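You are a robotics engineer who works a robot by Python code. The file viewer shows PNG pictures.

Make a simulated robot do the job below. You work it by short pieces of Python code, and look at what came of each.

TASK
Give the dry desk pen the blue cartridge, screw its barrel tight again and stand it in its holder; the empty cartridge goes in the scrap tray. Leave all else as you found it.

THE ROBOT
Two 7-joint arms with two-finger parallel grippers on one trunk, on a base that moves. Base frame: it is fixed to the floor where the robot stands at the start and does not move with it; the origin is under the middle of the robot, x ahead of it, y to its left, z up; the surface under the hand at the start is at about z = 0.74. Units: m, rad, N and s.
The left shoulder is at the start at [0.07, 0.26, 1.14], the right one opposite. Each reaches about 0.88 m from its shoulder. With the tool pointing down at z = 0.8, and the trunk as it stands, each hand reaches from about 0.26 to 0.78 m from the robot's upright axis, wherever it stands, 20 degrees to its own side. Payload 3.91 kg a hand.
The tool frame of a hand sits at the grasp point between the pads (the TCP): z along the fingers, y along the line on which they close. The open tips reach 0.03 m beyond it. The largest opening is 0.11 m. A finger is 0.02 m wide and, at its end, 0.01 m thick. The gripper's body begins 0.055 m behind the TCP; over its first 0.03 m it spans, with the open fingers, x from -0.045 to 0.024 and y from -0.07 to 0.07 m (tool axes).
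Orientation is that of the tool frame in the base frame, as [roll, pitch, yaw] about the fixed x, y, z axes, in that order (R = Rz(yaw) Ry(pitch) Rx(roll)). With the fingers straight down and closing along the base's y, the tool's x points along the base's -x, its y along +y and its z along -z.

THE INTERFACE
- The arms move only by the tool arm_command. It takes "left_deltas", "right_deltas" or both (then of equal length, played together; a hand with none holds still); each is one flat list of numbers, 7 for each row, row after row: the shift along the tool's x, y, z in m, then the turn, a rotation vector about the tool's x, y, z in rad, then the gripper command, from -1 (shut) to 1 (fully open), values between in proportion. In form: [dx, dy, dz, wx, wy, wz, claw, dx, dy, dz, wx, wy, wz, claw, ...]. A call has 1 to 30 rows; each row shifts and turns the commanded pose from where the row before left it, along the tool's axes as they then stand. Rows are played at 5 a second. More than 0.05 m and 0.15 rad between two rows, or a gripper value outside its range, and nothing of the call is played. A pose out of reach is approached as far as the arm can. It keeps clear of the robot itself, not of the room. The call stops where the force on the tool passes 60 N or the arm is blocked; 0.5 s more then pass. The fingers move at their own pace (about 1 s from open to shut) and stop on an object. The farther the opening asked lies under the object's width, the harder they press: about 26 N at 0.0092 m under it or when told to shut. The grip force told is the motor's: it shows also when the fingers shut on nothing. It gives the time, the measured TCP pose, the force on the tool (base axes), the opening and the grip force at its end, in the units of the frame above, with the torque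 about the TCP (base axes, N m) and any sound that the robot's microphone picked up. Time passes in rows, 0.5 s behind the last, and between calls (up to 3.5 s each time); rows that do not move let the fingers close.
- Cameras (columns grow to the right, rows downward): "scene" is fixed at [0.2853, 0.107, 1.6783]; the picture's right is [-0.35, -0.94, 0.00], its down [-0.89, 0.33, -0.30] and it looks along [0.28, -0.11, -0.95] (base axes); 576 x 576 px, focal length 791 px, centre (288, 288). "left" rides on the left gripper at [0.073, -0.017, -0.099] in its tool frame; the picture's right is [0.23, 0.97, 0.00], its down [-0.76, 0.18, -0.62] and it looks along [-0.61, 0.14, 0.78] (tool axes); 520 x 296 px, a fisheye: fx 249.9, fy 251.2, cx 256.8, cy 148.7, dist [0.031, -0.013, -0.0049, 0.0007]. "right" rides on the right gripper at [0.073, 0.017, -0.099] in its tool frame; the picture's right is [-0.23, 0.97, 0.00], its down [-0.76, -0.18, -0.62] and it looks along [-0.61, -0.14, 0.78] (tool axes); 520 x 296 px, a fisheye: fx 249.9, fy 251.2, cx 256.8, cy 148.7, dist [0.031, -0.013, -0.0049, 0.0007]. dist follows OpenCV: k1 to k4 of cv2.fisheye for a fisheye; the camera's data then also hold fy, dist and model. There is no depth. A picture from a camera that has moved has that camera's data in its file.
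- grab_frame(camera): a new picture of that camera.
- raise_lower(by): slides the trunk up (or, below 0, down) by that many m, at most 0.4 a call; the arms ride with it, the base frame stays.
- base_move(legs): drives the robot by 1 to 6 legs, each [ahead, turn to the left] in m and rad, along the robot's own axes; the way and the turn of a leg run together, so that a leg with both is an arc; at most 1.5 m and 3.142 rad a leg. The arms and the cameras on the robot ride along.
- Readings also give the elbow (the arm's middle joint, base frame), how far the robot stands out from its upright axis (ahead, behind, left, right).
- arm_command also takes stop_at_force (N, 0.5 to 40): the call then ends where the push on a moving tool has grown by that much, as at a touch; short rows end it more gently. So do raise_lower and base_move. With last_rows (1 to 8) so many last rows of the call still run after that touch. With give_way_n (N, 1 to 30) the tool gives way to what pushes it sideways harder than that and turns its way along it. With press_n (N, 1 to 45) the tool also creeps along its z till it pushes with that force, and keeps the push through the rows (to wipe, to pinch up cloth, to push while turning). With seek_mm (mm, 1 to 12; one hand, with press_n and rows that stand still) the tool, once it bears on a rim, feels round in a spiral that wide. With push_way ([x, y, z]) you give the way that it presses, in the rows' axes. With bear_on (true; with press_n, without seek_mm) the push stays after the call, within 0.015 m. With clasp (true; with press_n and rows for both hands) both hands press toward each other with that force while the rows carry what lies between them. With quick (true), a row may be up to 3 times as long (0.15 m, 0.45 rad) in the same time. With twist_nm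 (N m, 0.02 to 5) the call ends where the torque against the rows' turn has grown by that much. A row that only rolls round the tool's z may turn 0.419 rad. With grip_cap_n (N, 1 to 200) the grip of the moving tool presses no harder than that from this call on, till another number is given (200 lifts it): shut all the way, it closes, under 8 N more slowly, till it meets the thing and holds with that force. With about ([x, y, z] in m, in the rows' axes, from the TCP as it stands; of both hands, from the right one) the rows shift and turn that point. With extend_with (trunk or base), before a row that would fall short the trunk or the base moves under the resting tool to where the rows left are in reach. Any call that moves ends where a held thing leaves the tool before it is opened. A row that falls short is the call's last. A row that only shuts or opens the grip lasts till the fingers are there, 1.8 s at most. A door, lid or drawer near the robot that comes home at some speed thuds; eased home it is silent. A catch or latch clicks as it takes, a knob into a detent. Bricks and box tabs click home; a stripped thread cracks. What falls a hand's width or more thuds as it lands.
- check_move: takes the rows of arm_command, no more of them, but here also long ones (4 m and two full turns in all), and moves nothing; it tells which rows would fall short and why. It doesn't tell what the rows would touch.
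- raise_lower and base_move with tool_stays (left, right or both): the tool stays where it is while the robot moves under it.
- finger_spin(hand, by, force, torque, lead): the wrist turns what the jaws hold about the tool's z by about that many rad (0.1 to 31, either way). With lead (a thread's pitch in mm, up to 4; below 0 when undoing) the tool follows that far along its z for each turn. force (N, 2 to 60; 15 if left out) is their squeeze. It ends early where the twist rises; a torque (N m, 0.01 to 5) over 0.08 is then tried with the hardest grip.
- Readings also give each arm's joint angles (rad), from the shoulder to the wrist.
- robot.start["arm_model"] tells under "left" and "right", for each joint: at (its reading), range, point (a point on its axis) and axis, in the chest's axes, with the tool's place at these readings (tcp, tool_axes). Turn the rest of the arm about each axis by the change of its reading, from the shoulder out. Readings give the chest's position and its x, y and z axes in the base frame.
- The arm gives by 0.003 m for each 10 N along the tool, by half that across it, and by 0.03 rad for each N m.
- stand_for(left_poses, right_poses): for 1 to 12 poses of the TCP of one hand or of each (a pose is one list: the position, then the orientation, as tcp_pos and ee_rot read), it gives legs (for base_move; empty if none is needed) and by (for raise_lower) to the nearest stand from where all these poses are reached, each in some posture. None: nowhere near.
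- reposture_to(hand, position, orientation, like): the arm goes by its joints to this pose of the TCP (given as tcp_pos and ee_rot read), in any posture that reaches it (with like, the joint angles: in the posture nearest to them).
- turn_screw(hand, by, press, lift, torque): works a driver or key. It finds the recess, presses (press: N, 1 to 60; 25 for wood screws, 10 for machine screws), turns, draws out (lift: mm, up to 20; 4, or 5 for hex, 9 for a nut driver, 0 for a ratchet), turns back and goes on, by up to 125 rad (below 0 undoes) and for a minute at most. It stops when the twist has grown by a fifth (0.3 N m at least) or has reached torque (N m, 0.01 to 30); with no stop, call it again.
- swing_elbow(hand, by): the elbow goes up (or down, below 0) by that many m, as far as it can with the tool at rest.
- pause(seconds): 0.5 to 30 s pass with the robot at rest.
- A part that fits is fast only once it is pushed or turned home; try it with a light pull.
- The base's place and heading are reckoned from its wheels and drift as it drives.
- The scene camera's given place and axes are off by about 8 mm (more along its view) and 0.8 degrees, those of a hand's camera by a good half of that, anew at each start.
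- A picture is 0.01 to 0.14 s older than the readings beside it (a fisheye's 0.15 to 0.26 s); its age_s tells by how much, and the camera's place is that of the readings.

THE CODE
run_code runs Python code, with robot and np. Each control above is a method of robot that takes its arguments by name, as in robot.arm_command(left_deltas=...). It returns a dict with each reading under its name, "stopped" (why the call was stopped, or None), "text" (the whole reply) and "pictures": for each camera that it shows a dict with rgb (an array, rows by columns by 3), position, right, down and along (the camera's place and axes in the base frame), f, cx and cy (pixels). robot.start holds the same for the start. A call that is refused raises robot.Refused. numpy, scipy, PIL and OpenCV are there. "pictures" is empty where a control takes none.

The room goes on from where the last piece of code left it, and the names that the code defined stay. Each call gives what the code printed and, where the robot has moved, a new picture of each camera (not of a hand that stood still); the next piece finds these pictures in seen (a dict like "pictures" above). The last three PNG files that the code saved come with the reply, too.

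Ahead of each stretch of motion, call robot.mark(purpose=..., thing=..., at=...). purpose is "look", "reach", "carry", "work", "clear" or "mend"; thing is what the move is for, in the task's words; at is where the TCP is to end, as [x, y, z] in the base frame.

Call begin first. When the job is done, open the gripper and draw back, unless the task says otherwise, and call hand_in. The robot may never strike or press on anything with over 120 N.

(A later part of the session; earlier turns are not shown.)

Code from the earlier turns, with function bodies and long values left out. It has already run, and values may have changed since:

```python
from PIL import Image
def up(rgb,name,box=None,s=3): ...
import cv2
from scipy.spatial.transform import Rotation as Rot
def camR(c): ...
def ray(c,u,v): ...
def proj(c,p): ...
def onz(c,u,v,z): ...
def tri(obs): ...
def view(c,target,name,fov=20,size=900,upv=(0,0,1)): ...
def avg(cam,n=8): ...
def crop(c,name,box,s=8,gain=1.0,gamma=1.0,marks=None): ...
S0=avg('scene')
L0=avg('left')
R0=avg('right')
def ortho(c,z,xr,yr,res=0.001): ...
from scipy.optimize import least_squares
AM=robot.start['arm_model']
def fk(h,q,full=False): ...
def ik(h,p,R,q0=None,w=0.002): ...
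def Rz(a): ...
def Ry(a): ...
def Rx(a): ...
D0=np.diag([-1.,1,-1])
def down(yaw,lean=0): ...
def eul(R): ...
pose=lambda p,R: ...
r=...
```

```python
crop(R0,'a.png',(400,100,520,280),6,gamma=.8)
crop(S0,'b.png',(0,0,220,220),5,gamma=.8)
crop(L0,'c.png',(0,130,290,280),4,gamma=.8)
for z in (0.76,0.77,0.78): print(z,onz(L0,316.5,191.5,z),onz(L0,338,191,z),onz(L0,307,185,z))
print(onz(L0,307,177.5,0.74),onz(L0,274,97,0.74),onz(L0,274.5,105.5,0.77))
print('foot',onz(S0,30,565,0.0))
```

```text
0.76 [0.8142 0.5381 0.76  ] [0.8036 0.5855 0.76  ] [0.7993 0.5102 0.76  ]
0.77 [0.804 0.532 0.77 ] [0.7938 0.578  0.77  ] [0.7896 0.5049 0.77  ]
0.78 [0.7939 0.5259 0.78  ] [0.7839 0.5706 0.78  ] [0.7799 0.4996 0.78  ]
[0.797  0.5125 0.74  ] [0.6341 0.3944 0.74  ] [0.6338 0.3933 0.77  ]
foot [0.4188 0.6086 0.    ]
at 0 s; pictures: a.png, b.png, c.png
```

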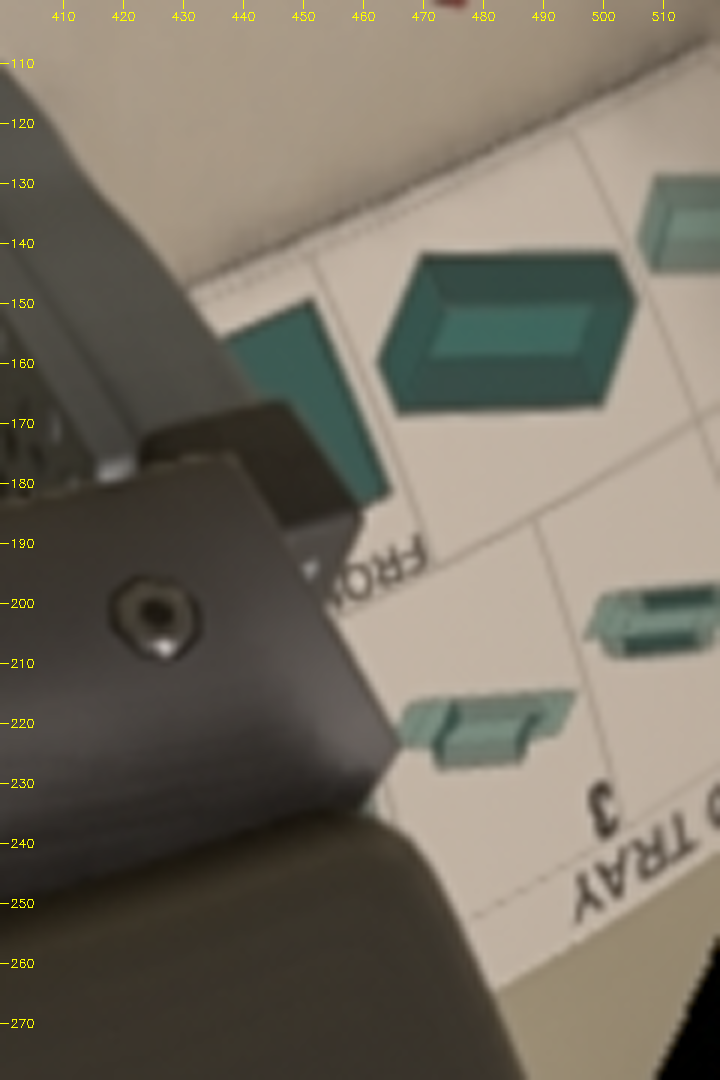

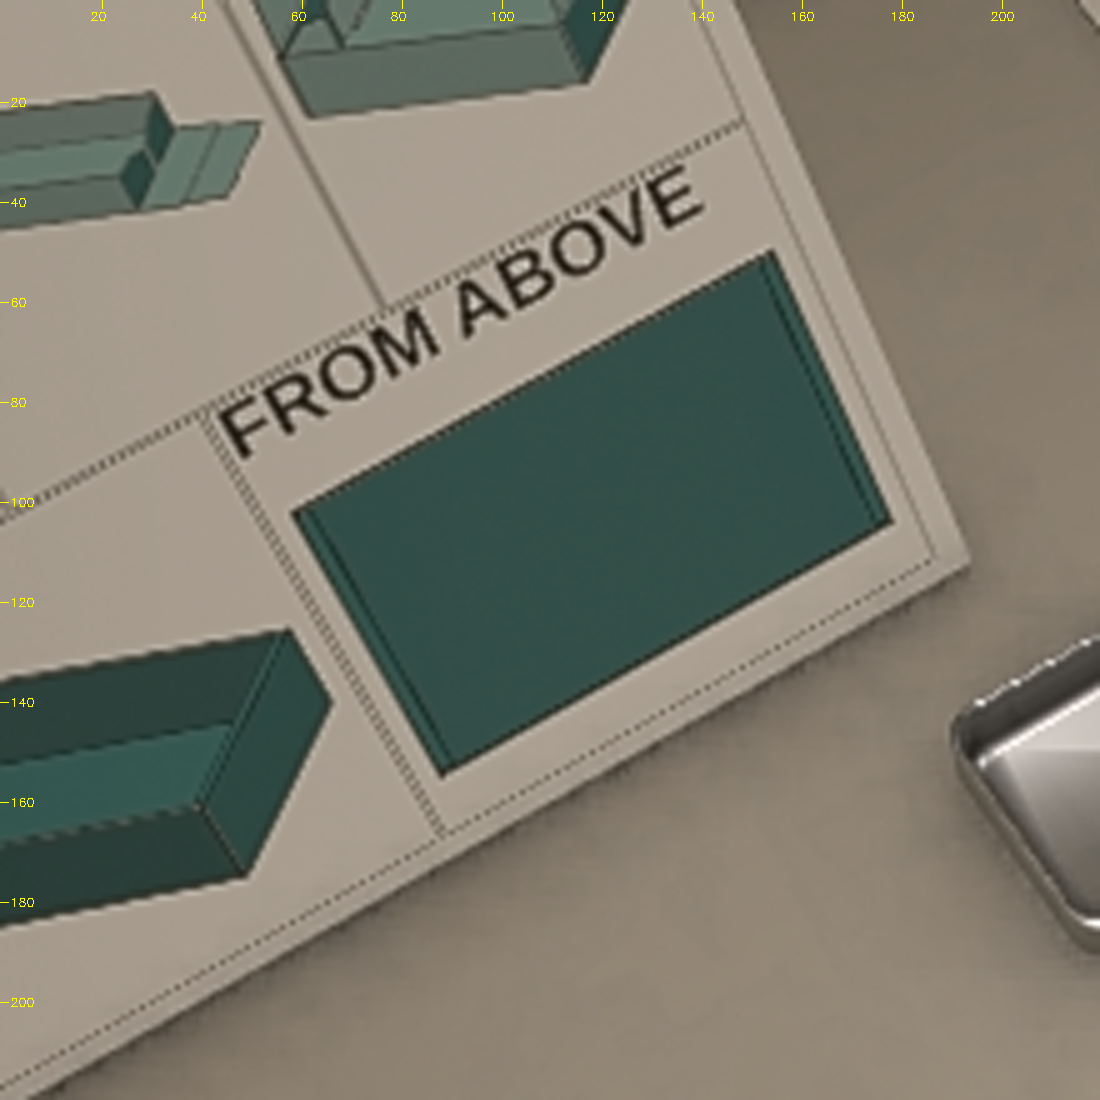

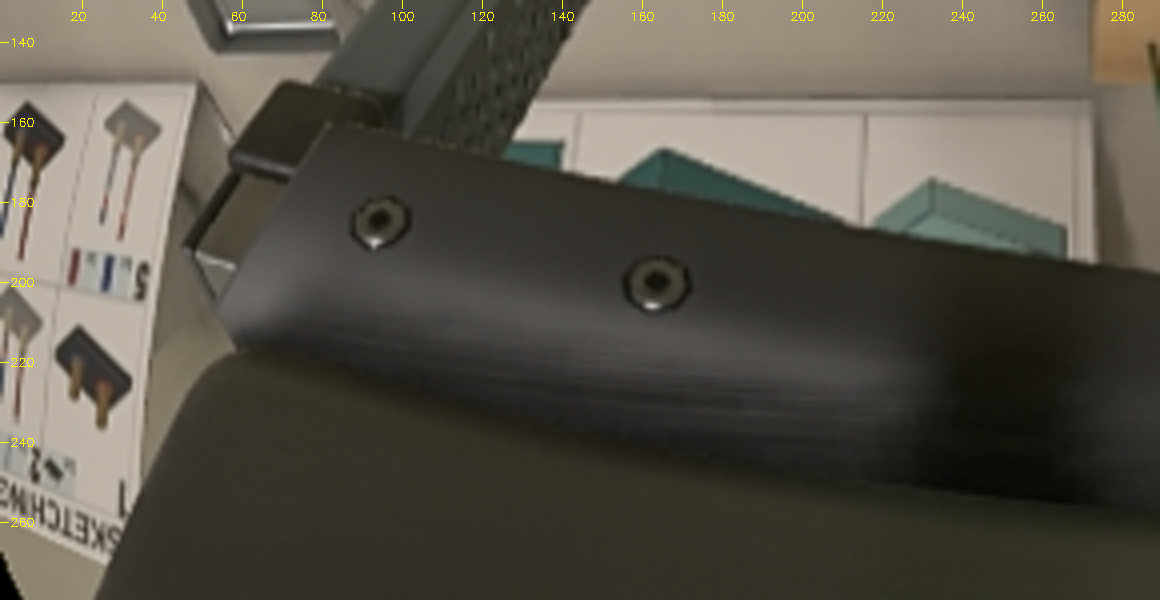

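```python
a,_=tri([(S0,88,154.5),(R0,451,149.3)]);b,_=tri([(S0,58,102),(R0,464.3,181.5)]);c_,_=tri([(S0,51.5,24),(R0,466,219)]);d,_=tri([(S0,40,82),(R0,472.5,193.5)])
print(a,b,d,c_)
n=np.array([0.975,0.223,0]); 
for p in (a,b,d,c_): print(n@p,p[2])
# top edge on the plane
u=(d-a); u[:]=n*(n@u)+np.array([0,0,u[2]]); u/=np.linalg.norm(u); N=np.cross(u,[-n[1],n[0],0])
for uv in [(482,264),(510,246)]:
    r_=ray(R0,*uv); p=R0['position']+r_*((a-R0['position'])@N)/(r_@N); print('top',p,n@p)
def tochest(p,R,st,zc=1.14):
    Rb=Rz(st[2]); return Rb.T@(np.array(p)-[st[0],st[1],zc]),Rb.T@R
def side(az,tilt=0):
    z=np.array([np.cos(az)*np.cos(tilt),np.sin(az)*np.cos(tilt),-np.sin(tilt)]); y=np.array([np.sin(az),-np.cos(az),0]); x=np.cross(y,z)
    return np.array([x,y,z]).T
print(side(1.0))
st=(0.19,0.10,-0.05)
for name,p,R in [('pen',[0.594,0.055,0.89],down(y)) for y in (0,-0.6,-1.2,-1.57,-2.2,-3.14)]+[('tray',[0.755,0.0,0.80],down(-1.2)),('rack',[0.78,0.63,0.81],down(0)),('rack',[0.78,0.63,0.81],down(-1.2)),('rack',[0.77,0.67,0.81],down(0))]:
    q,e,er=ik('left',*tochest(p,R,st)); print(name,np.round(eul(R),2),np.round(q,2),round(e,4),round(er,3),fk('left',q,True)[2][3])
for az in (0.6,0.9,1.2,1.57):
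  for q0 in (None,[1,0.5,-0.5,1.5,0,0,0]):
    q,e,er=ik('right',*tochest([0.60,-0.04,0.86],side(az),st),q0); print(az,np.round(q,2),round(e,4),round(er,3),fk('right',q,True)[2][3])
```

```text
[0.8257 0.1807 0.7598] [0.8644 0.1889 0.8316] [0.8756 0.1988 0.8631] [0.9083 0.1639 0.9061]
0.8453120326823595 0.7597937998631857
0.8848834781543283 0.8315757938429151
0.8979903739359028 0.8631087323175227
0.9221833832836329 0.9060603405358247
top [0.9552 0.1818 1.0078] 0.9718197700320608
top [0.9348 0.2663 1.0059] 0.970826054996236
[[ 0.      0.8415  0.5403]
 [ 0.     -0.5403  0.8415]
 [ 1.      0.     -0.    ]]
pen [3.14 0.   3.14] [ 1.66 -0.07 -1.68  1.53 -1.46  0.27  3.  ] 0.038 0.289 [0.4436 0.2013 0.0303]
pen [3.14 0.   2.54] [ 1.81 -0.08 -1.8   1.87 -1.27  0.15  2.96] 0.0 0.0 [0.436  0.2009 0.0809]
pen [3.14 0.   1.94] [ 1.84 -0.08 -1.84  1.87 -1.22  0.17  2.37] 0.0 0.0 [0.4334 0.1986 0.0904]
pen [-3.14  0.    1.57] [ 1.86 -0.09 -1.86  1.88 -1.19  0.18  2.01] 0.0 0.0 [0.4315 0.197  0.0967]
pen [3.14 0.   0.94] [ 1.89 -0.1  -1.91  1.88 -1.13  0.19  1.39] 0.0 0.0 [0.4277 0.1935 0.1078]
pen [3.14 0.   0.  ] [ 1.95 -0.12 -1.98  1.89 -1.03  0.22  0.47] 0.0 0.0 [0.4205 0.1867 0.1256]
tray [3.14 0.   1.94] [ 1.69 -0.38 -2.32  0.94 -0.94  0.53  1.87] 0.0001 0.0 [0.4129 0.0988 0.0188]
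rack [3.14 0.   3.14] [ 1.75  0.84 -2.32  1.09 -1.06  0.38  1.93] 0.0 0.0 [0.3398 0.5256 0.0264]
rack [3.14 0.   1.94] [ 1.83  0.79 -2.56  1.15 -0.88  0.47  0.86] 0.0 0.0 [0.3458 0.5164 0.0473]
rack [3.14 0.   3.14] [ 1.75  0.86 -2.38  1.01 -1.03  0.44  1.85] 0.0 0.0 [0.3316 0.5339 0.0247]
0.6 [-0.35 -0.4   0.33  2.21 -0.98 -0.22  3.  ] 0.0251 0.227 [-0.0237 -0.1232 -0.3414]
0.6 [-0.06  0.66 -0.79  2.3   0.26 -0.29 -2.8 ] 0.0001 0.001 [ 0.0739 -0.475  -0.3129]
0.9 [-0.12 -0.34  0.59  1.98 -1.46 -0.04  3.  ] 0.0423 0.332 [ 0.0523 -0.1503 -0.3629]
0.9 [ 0.19  0.87 -0.95  2.22  0.11 -0.06 -2.51] 0.0 0.0 [ 0.1374 -0.5338 -0.2543]
1.2 [ 0.04  0.1   0.24  1.66 -1.46  0.31  3.  ] 0.0508 0.39 [ 0.1161 -0.3048 -0.3741]
1.2 [ 0.43  0.95 -1.08  2.09 -0.06  0.24 -2.36] 0.0 0.0 [ 0.1849 -0.5509 -0.2154]
1.57 [ 0.51  0.49 -0.51  1.31 -1.46  0.81  3.  ] 0.0439 0.327 [ 0.2595 -0.4248 -0.2846]
1.57 [ 0.75  0.92 -1.3   1.89 -0.24  0.64 -2.31] 0.0 0.0 [ 0.2486 -0.5425 -0.1802]
at 0 s; pictures: none, as the robot has not moved
```

```python
def moved(c,st):
    c=dict(c);Rb=Rz(st[2]); c['position']=Rb@c['position']+[st[0],st[1],0]
    for k in('right','down','along'): c[k]=Rb@c[k]
    return c
c=moved(L0,st)
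print(proj(c,[[0.804,0.532,0.77],[0.794,0.578,0.77],[0.783,0.625,0.77],[0.773,0.67,0.77]]))
def tcp(r,h): return np.array(r[h+'_tcp_pos']),Rot.from_euler('xyz',r[h+'_ee_rot']).as_matrix()
for h,c,nm in(('left',L0,'a.png'),('right',R0,'b.png')):
    p,R=tcp(robot.start,h)
    pts=[p+R@np.array([x,y,z]) for x in(-.01,.01) for y in(-.055,.055) for z in(0.03,0.0)]
    m=proj(c,pts);print(m)
    crop(c,nm,(100,60,420,200),5,gamma=.6,marks=m)
```

```text
[[325.1015  91.7242]
 [353.8798  92.1281]
 [381.2381  92.534 ]
 [404.9262  93.534 ]]
[[168.1461 109.1603]
 [152.0465 138.3355]
 [336.4077 141.9782]
 [348.7207 173.521 ]
 [169.5968  79.2941]
 [151.3744 104.7325]
 [348.8136 117.0551]
 [364.772  146.8167]]
[[179.9005 142.1931]
 [168.0204 173.5717]
 [347.2118 109.7586]
 [363.4148 138.6847]
 [167.7104 117.3708]
 [152.2721 146.9817]
 [345.9262  80.1943]
 [364.2771 105.4908]]
at 0 s; pictures: a.png, b.png
```

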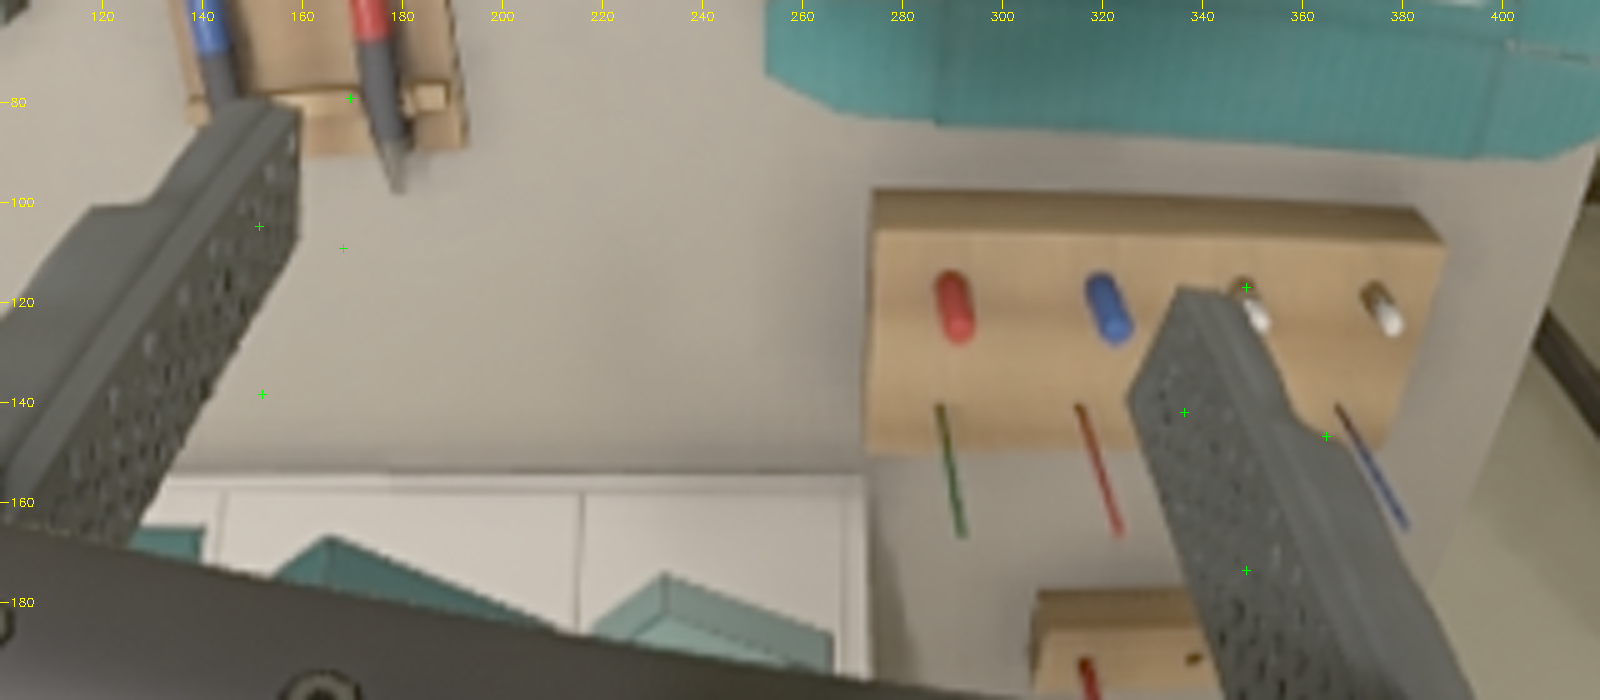

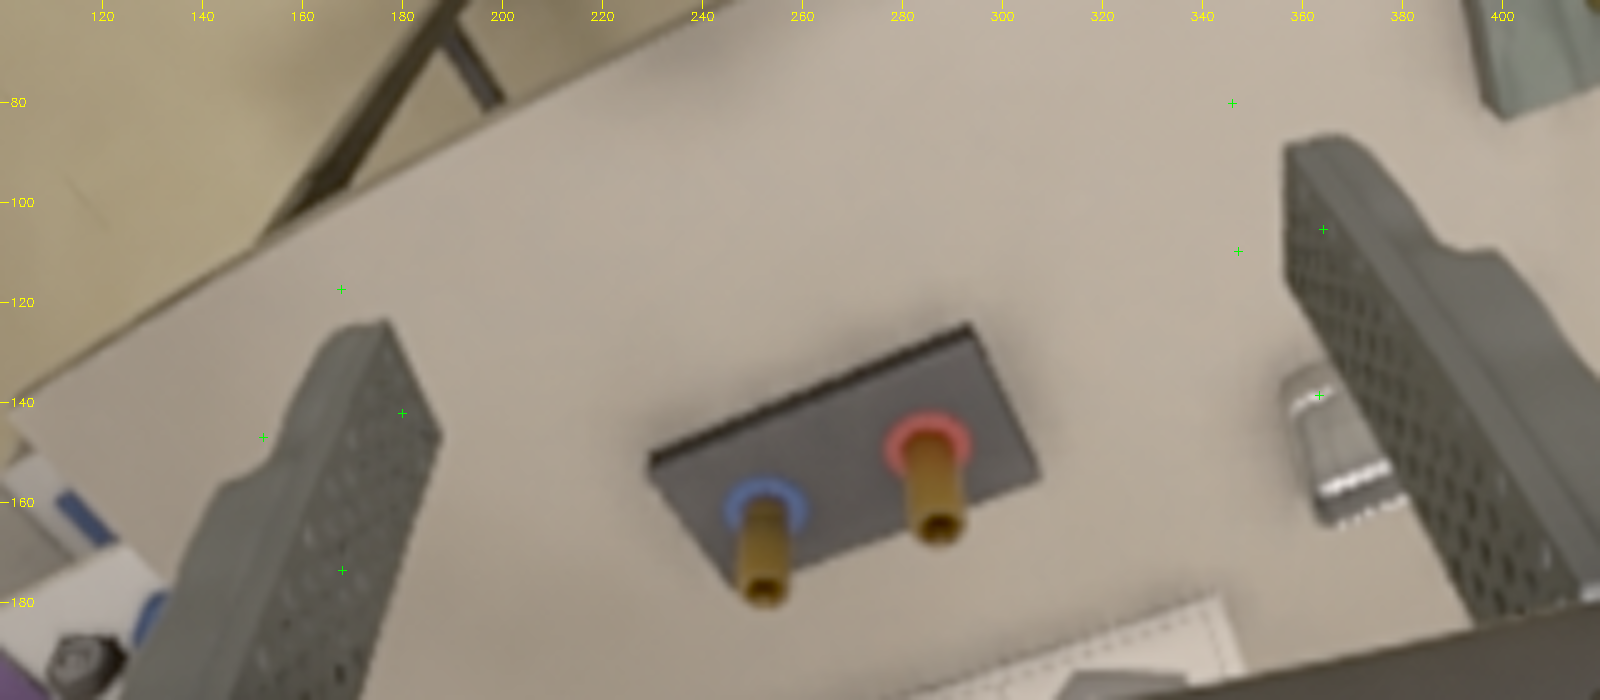

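```python
robot.mark(purpose='reach',thing='desk pen and blue cartridge',at=[0.738,0.416,1.01])
r=robot.base_move(legs=[[0,0.484],[0.215,0],[0,-0.534]])
print(r['text']); last=r
S1=avg('scene');L1=avg('left');R1=avg('right')
print(S1['position'],S1['along'])
crop(L1,'a.png',(290,40,450,150),8,gamma=.8)
```

```text
time: 4.7
left_tcp_pos: [0.743, 0.4166, 1.0103]
left_ee_rot: [3.141, -0.001, 3.086]
left_ft_force: [-0.2, 0.6, -0.6]
left_torque: [-0.02, -0.05, -0.01]
left_finger_gap: 0.1101
left_grip_force: 0.1
left_joint angles: [2.107, 0.712, -1.997, 1.698, -1.463, 0.387, 2.492]
left_elbow: [0.5607, 0.5702, 1.2877]
right_tcp_pos: [0.7001, -0.1384, 1.0287]
right_ee_rot: [3.141, -0.002, 3.087]
right_ft_force: [-0.1, 0.8, 0.0]
right_torque: [-0.03, 0.02, 0.02]
right_finger_gap: 0.1099
right_grip_force: 0.0
right_joint angles: [2.072, 0.485, -1.836, 1.775, -1.461, 0.426, 2.824]
right_elbow: [0.5497, -0.3288, 1.2995]
trunk travel left (down, up): [-0.65, 0.29]
robot x, y, heading: [0.195, 0.0992, -0.053]
stands out: [0.585, 0.284, 0.567, 0.48]
chest position: [0.194, 0.1023, 1.1393]
chest axes: [[0.9985, -0.054, 0.0], [0.054, 0.9985, -0.001], [0.0, 0.001, 1.0]]
[0.2853 0.107  1.6783] [ 0.2833 -0.1054 -0.9532]
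at 5 s; pictures: scene, right, left, a.png
```

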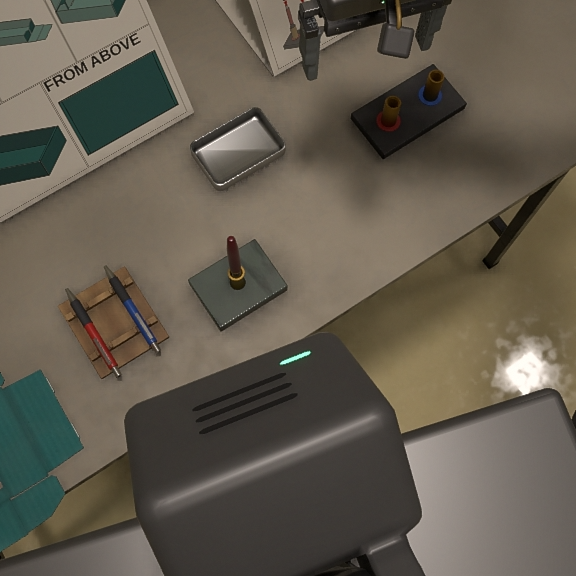

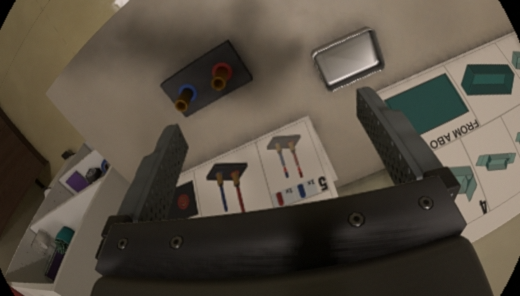

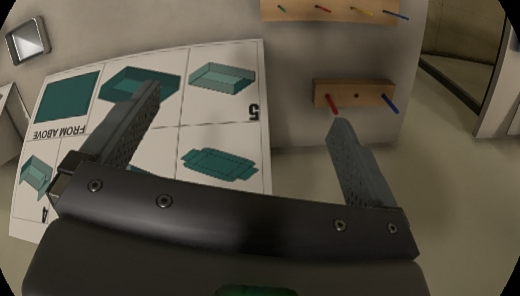

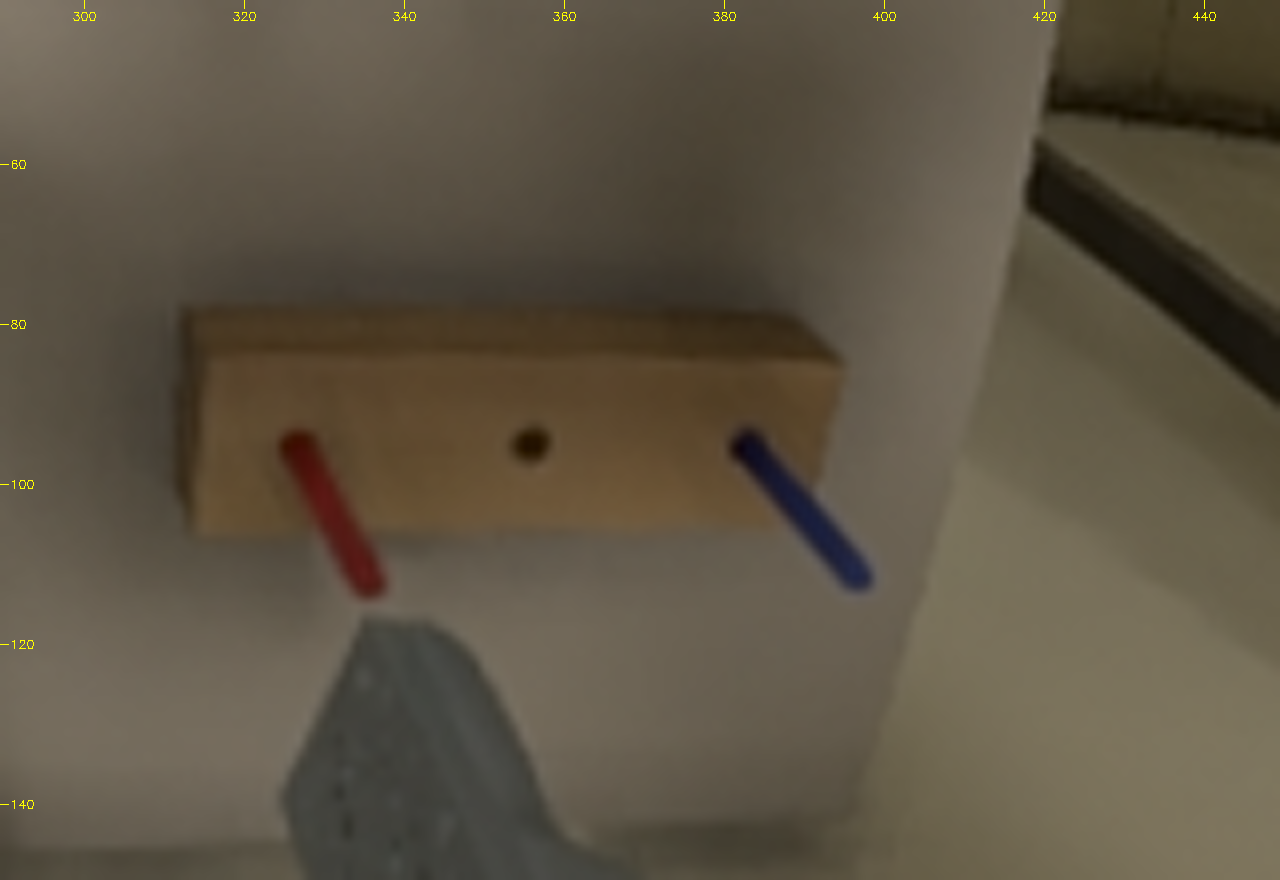

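```python
print('blue',onz(L1,382.7,95,0.77),'red',onz(L1,326.5,95,0.77))
def grip(w): return float(np.clip(w/0.055-1,-1,1))
def rows_from(p,R,poses,gs):
    out=[]
    for (p2,R2),g in zip(poses,gs):
        out+=list(map(float,R.T@(p2-p)))+list(map(float,Rot.from_matrix(R.T@R2).as_rotvec()))+[float(g)]
        p,R=p2,R2
    return out
def rowmax(rows):
    a=np.array(rows).reshape(-1,7); return np.linalg.norm(a[:,:3],axis=1).max().round(4),np.linalg.norm(a[:,3:6],axis=1).max().round(4),len(a)
def ease(n,k=0.25):
    t=(np.arange(n)+.5)/n; v=np.minimum(1,np.minimum(t,1-t)/k+0.15); return np.cumsum(v)/v.sum()
def slerp(R0_,R1_,s): return R0_@Rot.from_rotvec(s*Rot.from_matrix(R0_.T@R1_).as_rotvec()).as_matrix()
AZ=1.1; azv=np.array([np.cos(AZ),np.sin(AZ),0]); W=np.array([0.59,-0.055,0.855]); RS=side(AZ)
pR,RR=tcp(last,'right'); pL,RL=tcp(last,'left')
yaw0=eul(RR@D0)[2]; tot=AZ+np.pi-yaw0
axis=np.array([np.sin(AZ),-np.cos(AZ),0])
def rpath(s):
    R=Rot.from_rotvec(axis*s*np.pi/2).as_matrix()@Rz(tot*s)@RR
    p=pR+(W-0.01*azv-pR)*s+np.array([0,-0.03,0.02])*np.sin(np.pi*s)
    return p,R
print(np.abs(rpath(1)[1]-RS).max())
YL=-1.05; hover=np.array([0.594,0.055,0.96])
def lpath(s): return pL+(hover-pL)*np.array([s,s,s**2]),slerp(RL,down(YL),s)
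stn=last['robot x, y, heading']
def chest(r,p,R):
    A=np.array(r['chest axes']); 
    return A@(p-np.array(r['chest position'])) if False else Rz(-r['robot x, y, heading'][2])@(p-np.array(r['chest position'])),Rz(-r['robot x, y, heading'][2])@R
for h,f in(('right',rpath),('left',lpath)):
    q=np.array(last[h+'_joint angles'])
    for s in np.linspace(0,1,11):
        q,e,er=ik(h,*chest(last,*f(s)),q); print(h,round(s,1),np.round(q,2),round(e,4),round(er,3),fk(h,q,True)[2][3])
ss=np.linspace(0,1,25)[1:]
rr=rows_from(pR,RR,[rpath(s) for s in ss],[0]*24); ll=rows_from(pL,RL,[lpath(s) for s in ss],[0]*24)
print(rowmax(rr)); print(robot.check_move(left_deltas=ll,right_deltas=rr)['text'])
```

```text
blue [0.7906 0.6296 0.77  ] red [0.8126 0.5361 0.77  ]
0.0019999983154287337
right 0.0 [ 2.07  0.49 -1.84  1.78 -1.46  0.43  2.83] 0.0 0.0 [ 0.3793 -0.4107  0.1604]
right 0.1 [ 2.05  0.62 -1.8   1.92 -1.32  0.36  2.47] 0.0 0.0 [ 0.3613 -0.457   0.143 ]
right 0.2 [ 2.01  0.76 -1.78  2.05 -1.19  0.28  2.07] 0.0 0.0 [ 0.3401 -0.4981  0.1203]
right 0.3 [ 1.95  0.88 -1.77  2.15 -1.05  0.19  1.64] 0.0 0.0 [ 0.3166 -0.5334  0.0927]
right 0.4 [ 1.87  1.   -1.77  2.23 -0.89  0.09  1.16] 0.0 0.0 [ 0.2915 -0.5621  0.0619]
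right 0.5 [ 1.75  1.1  -1.77  2.29 -0.71  0.    0.62] 0.0 0.0 [ 0.2662 -0.5837  0.0298]
right 0.6 [ 1.6   1.17 -1.79  2.32 -0.48 -0.06  0.04] 0.0 0.0 [ 0.2437 -0.5977 -0.0015]
right 0.7 [ 1.42  1.21 -1.82  2.33 -0.22 -0.08 -0.58] 0.0 0.0 [ 0.2285 -0.6036 -0.0319]
right 0.8 [ 1.22  1.2  -1.85  2.3   0.05 -0.04 -1.21] 0.0 0.0 [ 0.2234 -0.6013 -0.0646]
right 0.9 [ 1.04  1.14 -1.87  2.24  0.3   0.06 -1.81] 0.0 0.0 [ 0.2258 -0.5908 -0.1025]
right 1.0 [ 0.88  1.04 -1.89  2.15  0.51  0.2  -2.35] 0.0 0.0 [ 0.2301 -0.5723 -0.1449]
left 0.0 [ 2.11  0.71 -2.    1.7  -1.46  0.39  2.49] 0.0 0.0 [0.3386 0.4857 0.145 ]
left 0.1 [ 2.1   0.67 -1.96  1.79 -1.44  0.39  2.53] 0.0 0.0 [0.3464 0.4733 0.1489]
left 0.2 [ 2.09  0.62 -1.92  1.87 -1.41  0.39  2.57] 0.0 0.0 [0.3563 0.457  0.1526]
left 0.3 [ 2.08  0.56 -1.89  1.93 -1.39  0.39  2.6 ] 0.0 0.0 [0.3678 0.4368 0.1553]
left 0.4 [ 2.04  0.5  -1.82  1.97 -1.4   0.38  2.63] 0.0 0.0 [0.3821 0.414  0.1514]
left 0.5 [ 2.    0.42 -1.75  2.   -1.41  0.36  2.64] 0.0 0.0 [0.3967 0.3872 0.1454]
left 0.6 [ 1.99  0.34 -1.73  2.01 -1.39  0.35  2.65] 0.0 0.0 [0.4074 0.3557 0.1449]
left 0.7 [ 1.98  0.24 -1.71  2.   -1.37  0.34  2.64] 0.0 0.0 [0.4159 0.3213 0.1436]
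left 0.8 [ 1.96  0.15 -1.7   1.98 -1.35  0.33  2.62] 0.0 0.0 [0.4215 0.2847 0.1409]
left 0.9 [ 1.95  0.05 -1.7   1.94 -1.33  0.31  2.58] 0.0 0.0 [0.4236 0.2468 0.137 ]
left 1.0 [ 1.94 -0.06 -1.7   1.89 -1.31  0.3   2.53] 0.0 0.0 [0.422  0.2083 0.1319]
(np.float64(0.013), np.float64(0.1906), 24)
every row is in reach
at 5 s; pictures: scene
```

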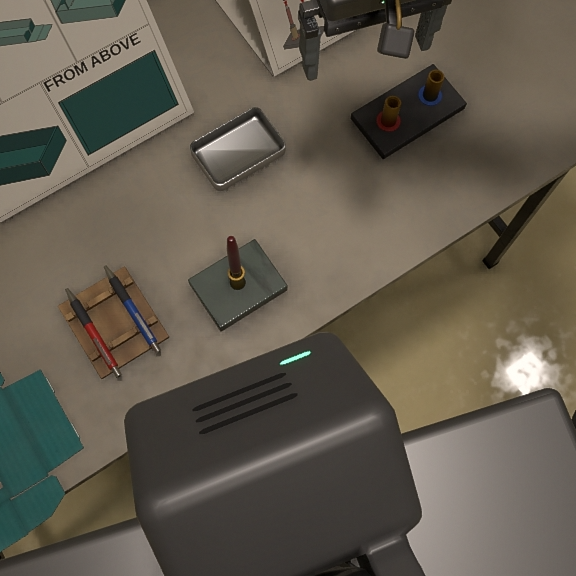

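```python
def brief(r):
    print('t',r['time'],'stopped',r['stopped'])
    for h in('left','right'):
        print(h,r[h+'_tcp_pos'],r[h+'_ee_rot'],'F',r[h+'_ft_force'],'T',r[h+'_torque'],'gap',r[h+'_finger_gap'],r[h+'_grip_force'],'q',r[h+'_joint angles'])
    ex=[l for l in r['text'].split('\n') if not l.startswith(('left_','right_','time','chest','trunk','robot x','stands'))]
    if ex: print(ex)
SH={}
def shot(name,r,cams=('left','right','scene'),n=8):
    SH[name]={'r':r}
    for c in cams: SH[name][c]=avg(c,n)
    return SH[name]
SH['s0']={'r':robot.start,'left':L0,'right':R0,'scene':S0}; SH['s1']={'r':last,'left':L1,'right':R1,'scene':S1}
ss=0.6*ease(22,0.12)
gs=[grip(0.11-0.04*(i+1)/22) for i in range(22)]
rr=rows_from(pR,RR,[rpath(s) for s in ss],gs); ll=rows_from(pL,RL,[lpath(s) for s in ss],gs)
print(rowmax(rr),rowmax(ll))
robot.mark(purpose='reach',thing='desk pen',at=list(hover))
last=robot.arm_command(left_deltas=ll,right_deltas=rr); brief(last)
s2=shot('s2',last)
```

```text
(np.float64(0.007), np.float64(0.1364), 22) (np.float64(0.0118), np.float64(0.0297), 22)
t 9.8 stopped None
left [0.6559, 0.198, 0.9933] [3.141, 0.0, 2.49] F [0.4, -0.4, 0.6] T [0.01, 0.01, 0.0] gap 0.0698 0.1 q [2.119, 0.304, -1.925, 2.019, -1.183, 0.394, 2.67]
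right [0.6318, -0.1224, 0.9438] [-2.204, 0.117, -0.558] F [-0.3, 0.7, -0.3] T [-0.01, 0.03, 0.02] gap 0.0698 0.0 q [1.733, 1.155, -1.97, 2.318, -0.398, -0.058, 0.038]
["left joints allow a turn about the tool's z of: [5.76, -0.349]", "right joints allow a turn about the tool's z of: [2.967, -2.967]"]
at 10 s; pictures: scene, right, left
```

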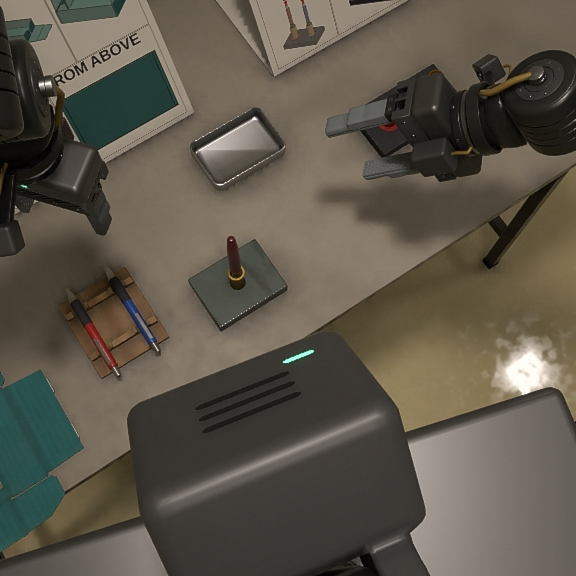

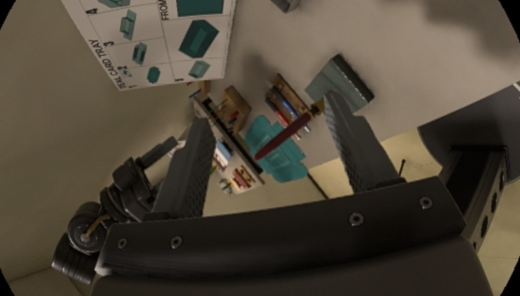

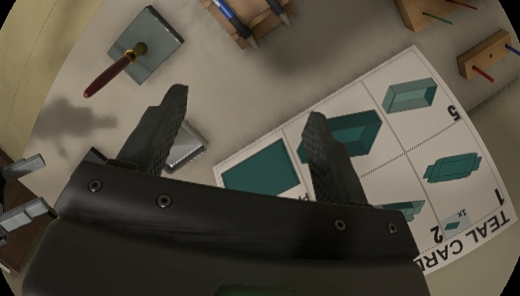

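```python
crop(s2['left'],'a.png',(75,0,205,125),9,gamma=.6)
crop(s2['right'],'b.png',(245,45,385,170),9,gamma=.6)
for h in('left','right'):
    print(proj(s2[h],[[0.594,0.055,0.907],[0.594,0.055,0.801],[0.594,0.055,0.762]]))
```

```text
[[ 87.4535  90.8137]
 [132.5856  53.5814]
 [144.2198  44.9606]]
[[251.0272 157.731 ]
 [309.3182 110.7526]
 [327.0286  96.431 ]]
at 10 s; pictures: a.png, b.png
```

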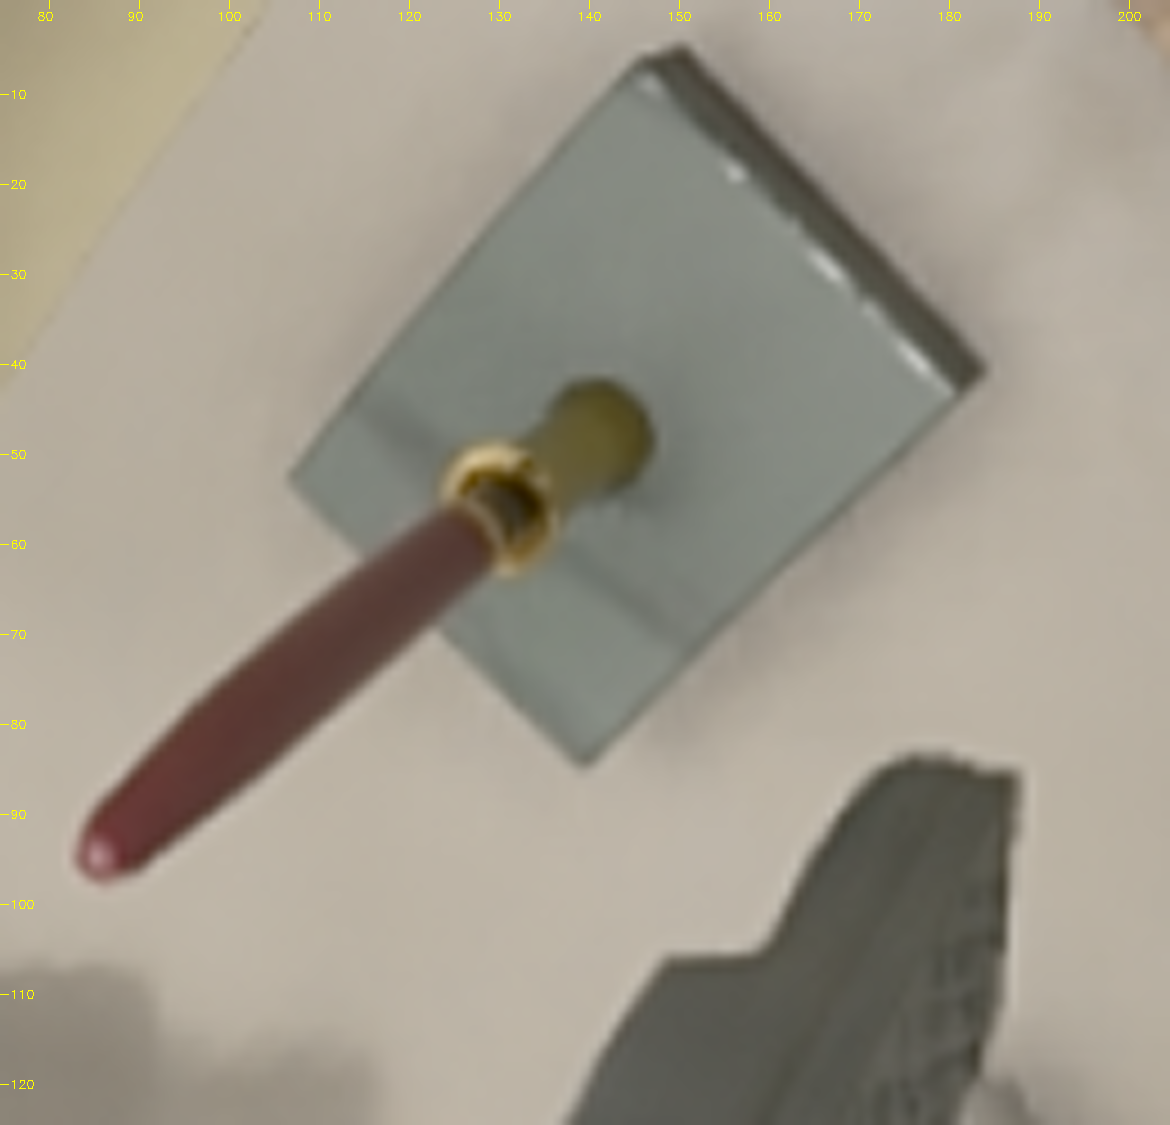

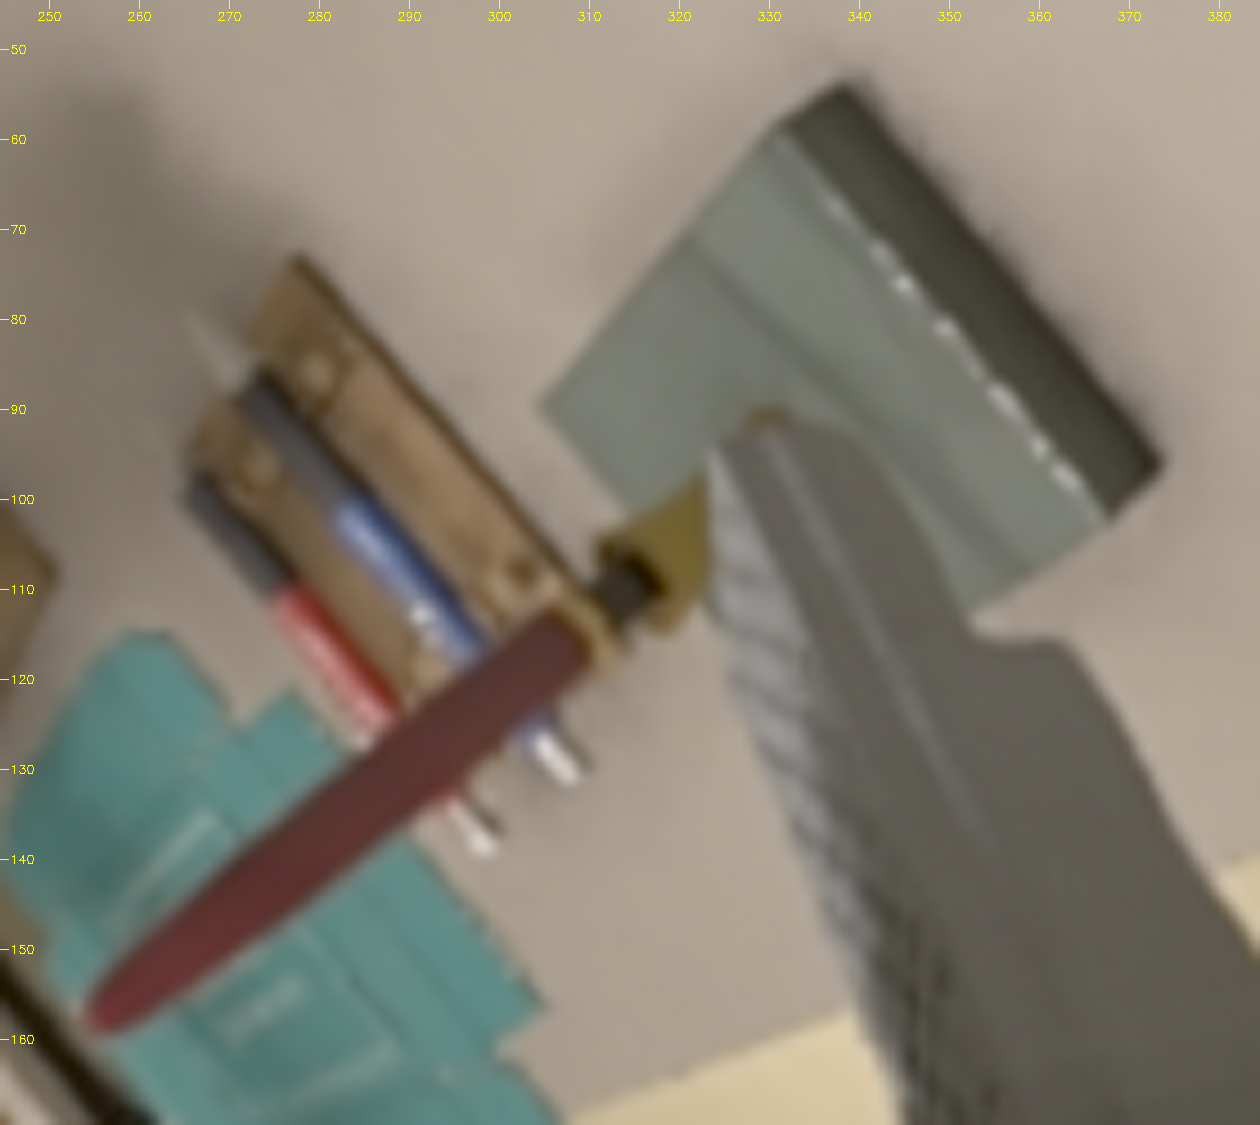

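```python
ss=0.6+0.4*ease(16,0.15)
gs=[grip(0.07-0.036*(i+1)/16) for i in range(16)]
rr=rows_from(*rpath(0.6),[rpath(s) for s in ss],gs); ll=rows_from(*lpath(0.6),[lpath(s) for s in ss],gs)
print(rowmax(rr),rowmax(ll))
last=robot.arm_command(left_deltas=ll,right_deltas=rr); brief(last)
CMD={'left':lpath(1),'right':rpath(1)}
s3=shot('s3',last)
crop(s3['left'],'a.png',(170,0,340,150),7,gamma=.6)
crop(s3['right'],'b.png',(130,0,330,190),6,gamma=.6)
```

```text
(np.float64(0.0087), np.float64(0.1282), 16) (np.float64(0.0113), np.float64(0.0279), 16)
t 13.8 stopped None
left [0.5949, 0.0533, 0.9611] [-3.139, 0.002, 2.092] F [-0.6, 0.8, -0.6] T [0.04, 0.0, 0.02] gap 0.0339 0.2 q [2.066, -0.077, -1.85, 1.904, -1.107, 0.365, 2.571]
right [0.5866, -0.0642, 0.856] [-0.406, -1.569, -1.632] F [0.4, 0.1, 0.3] T [0.01, 0.0, 0.02] gap 0.0339 0.1 q [0.993, 1.019, -2.053, 2.15, 0.595, 0.19, -2.332]
["left joints allow a turn about the tool's z of: [5.411, -0.349]", "right joints allow a turn about the tool's z of: [5.236, -0.698]"]
at 14 s; pictures: scene, right, left, a.png, b.png
```

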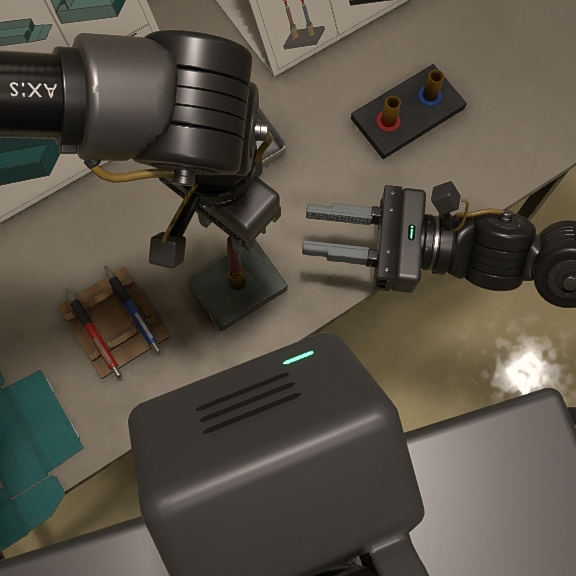

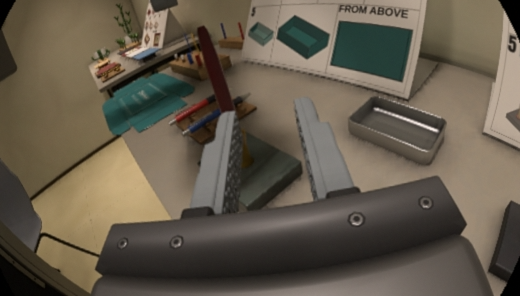

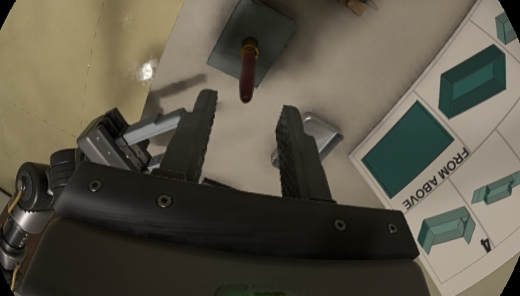

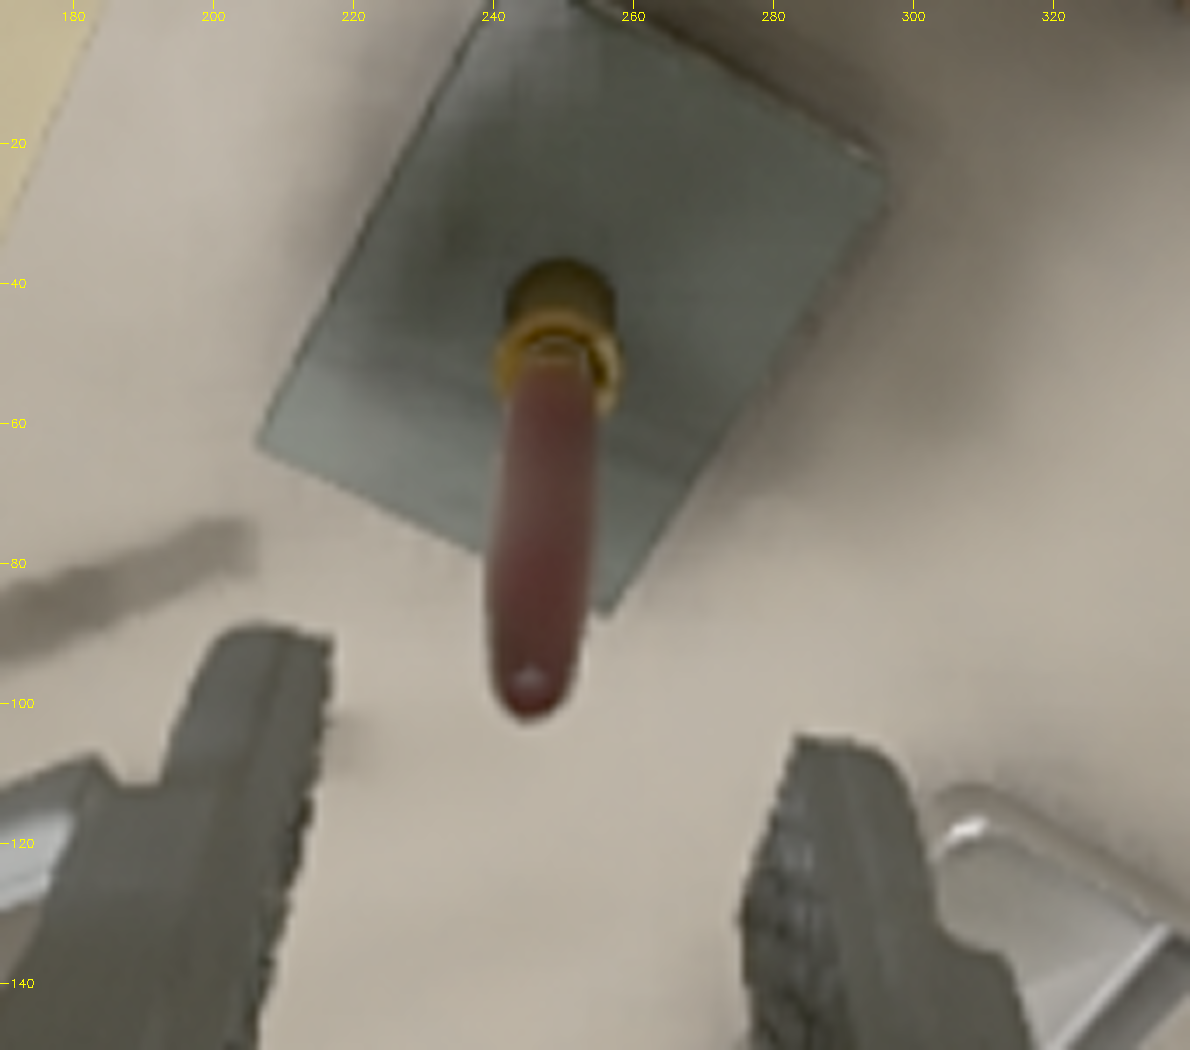

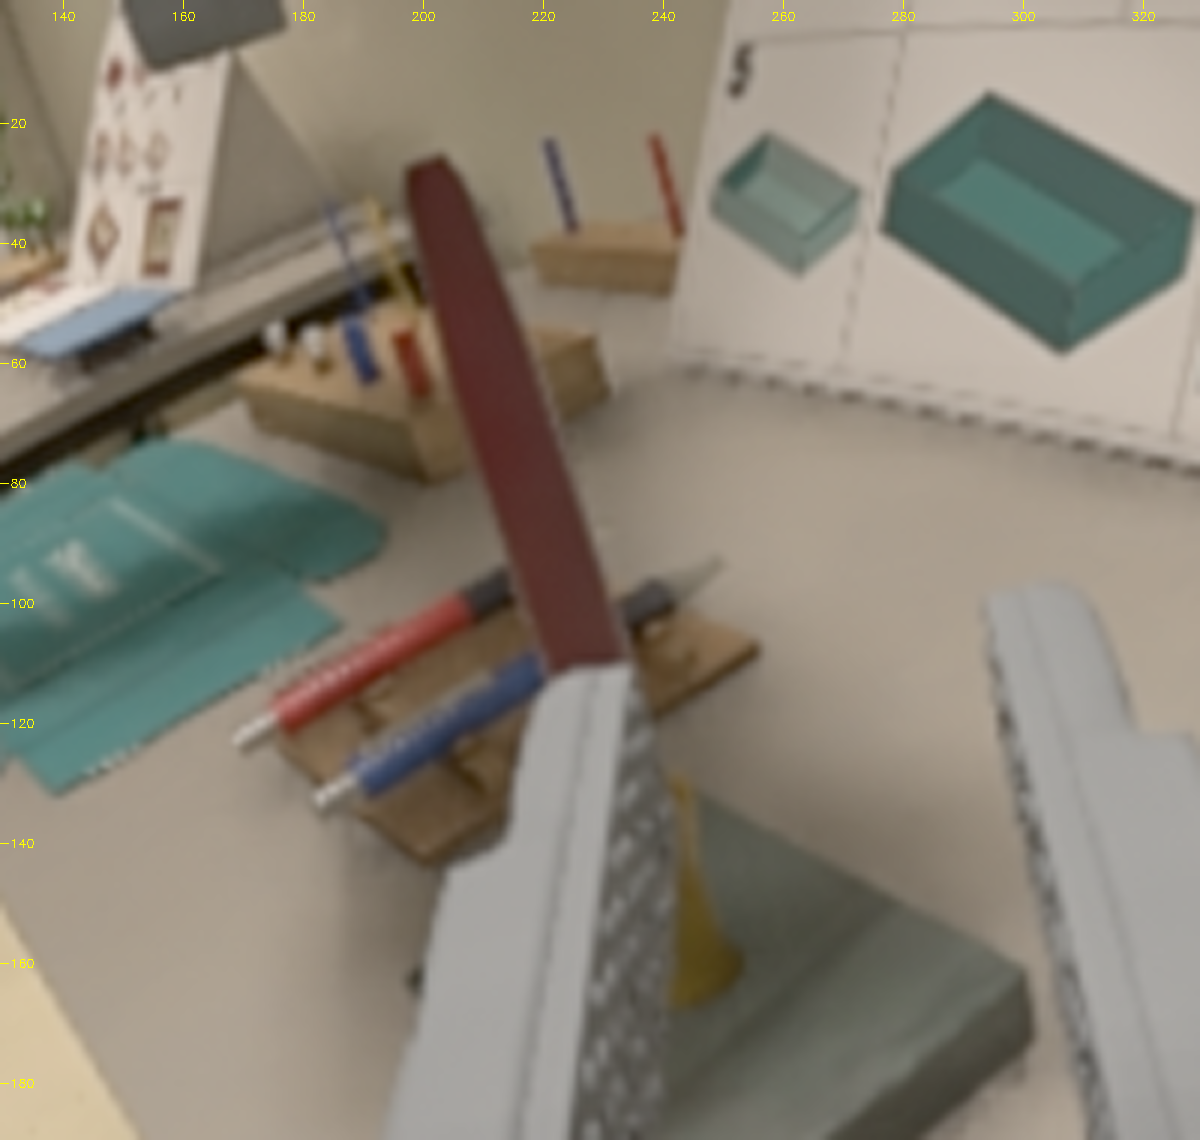

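```python
cu=np.array([0.223,-0.975,0]);cu/=np.linalg.norm(cu); cv_=u.copy(); cO=a.copy() if a.shape==(3,) else None
def warp(c,O,eu,ev,ur,vr,res):
    us=np.arange(ur[0],ur[1],res); vs=np.arange(vr[1],vr[0],-res)
    U,V=np.meshgrid(us,vs); pts=O+U[...,None]*eu+V[...,None]*ev
    uv=proj(c,pts).astype(np.float32)
    return cv2.remap(c['rgb'].astype(np.float32),uv[...,0],uv[...,1],cv2.INTER_CUBIC),pts
ims=[]
keys=[('s0','scene'),('s0','right'),('s1','left'),('s1','right'),('s2','left'),('s2','right'),('s3','left'),('s3','right'),('s0','left')]
WP={}
for k in keys:
    im,cpts=warp(SH[k[0]][k[1]],cO,cu,cv_,(-0.27,0.17),(-0.04,0.29),0.001); WP[k]=im
    im=np.clip(255*(np.clip(im,0,255)/255)**.7,0,255).astype(np.uint8).copy(); cv2.putText(im,str(k),(5,15),0,.5,(255,255,0),1); ims.append(im)
Image.fromarray(np.vstack([np.hstack(ims[i:i+3]) for i in(0,3,6)])).save('a.png')
print(cO,cv_,ims[0].shape)
```

```text
[0.8257 0.1807 0.7598] [0.4429 0.1013 0.8908] (330, 441, 3)
at 14 s; pictures: a.png
```

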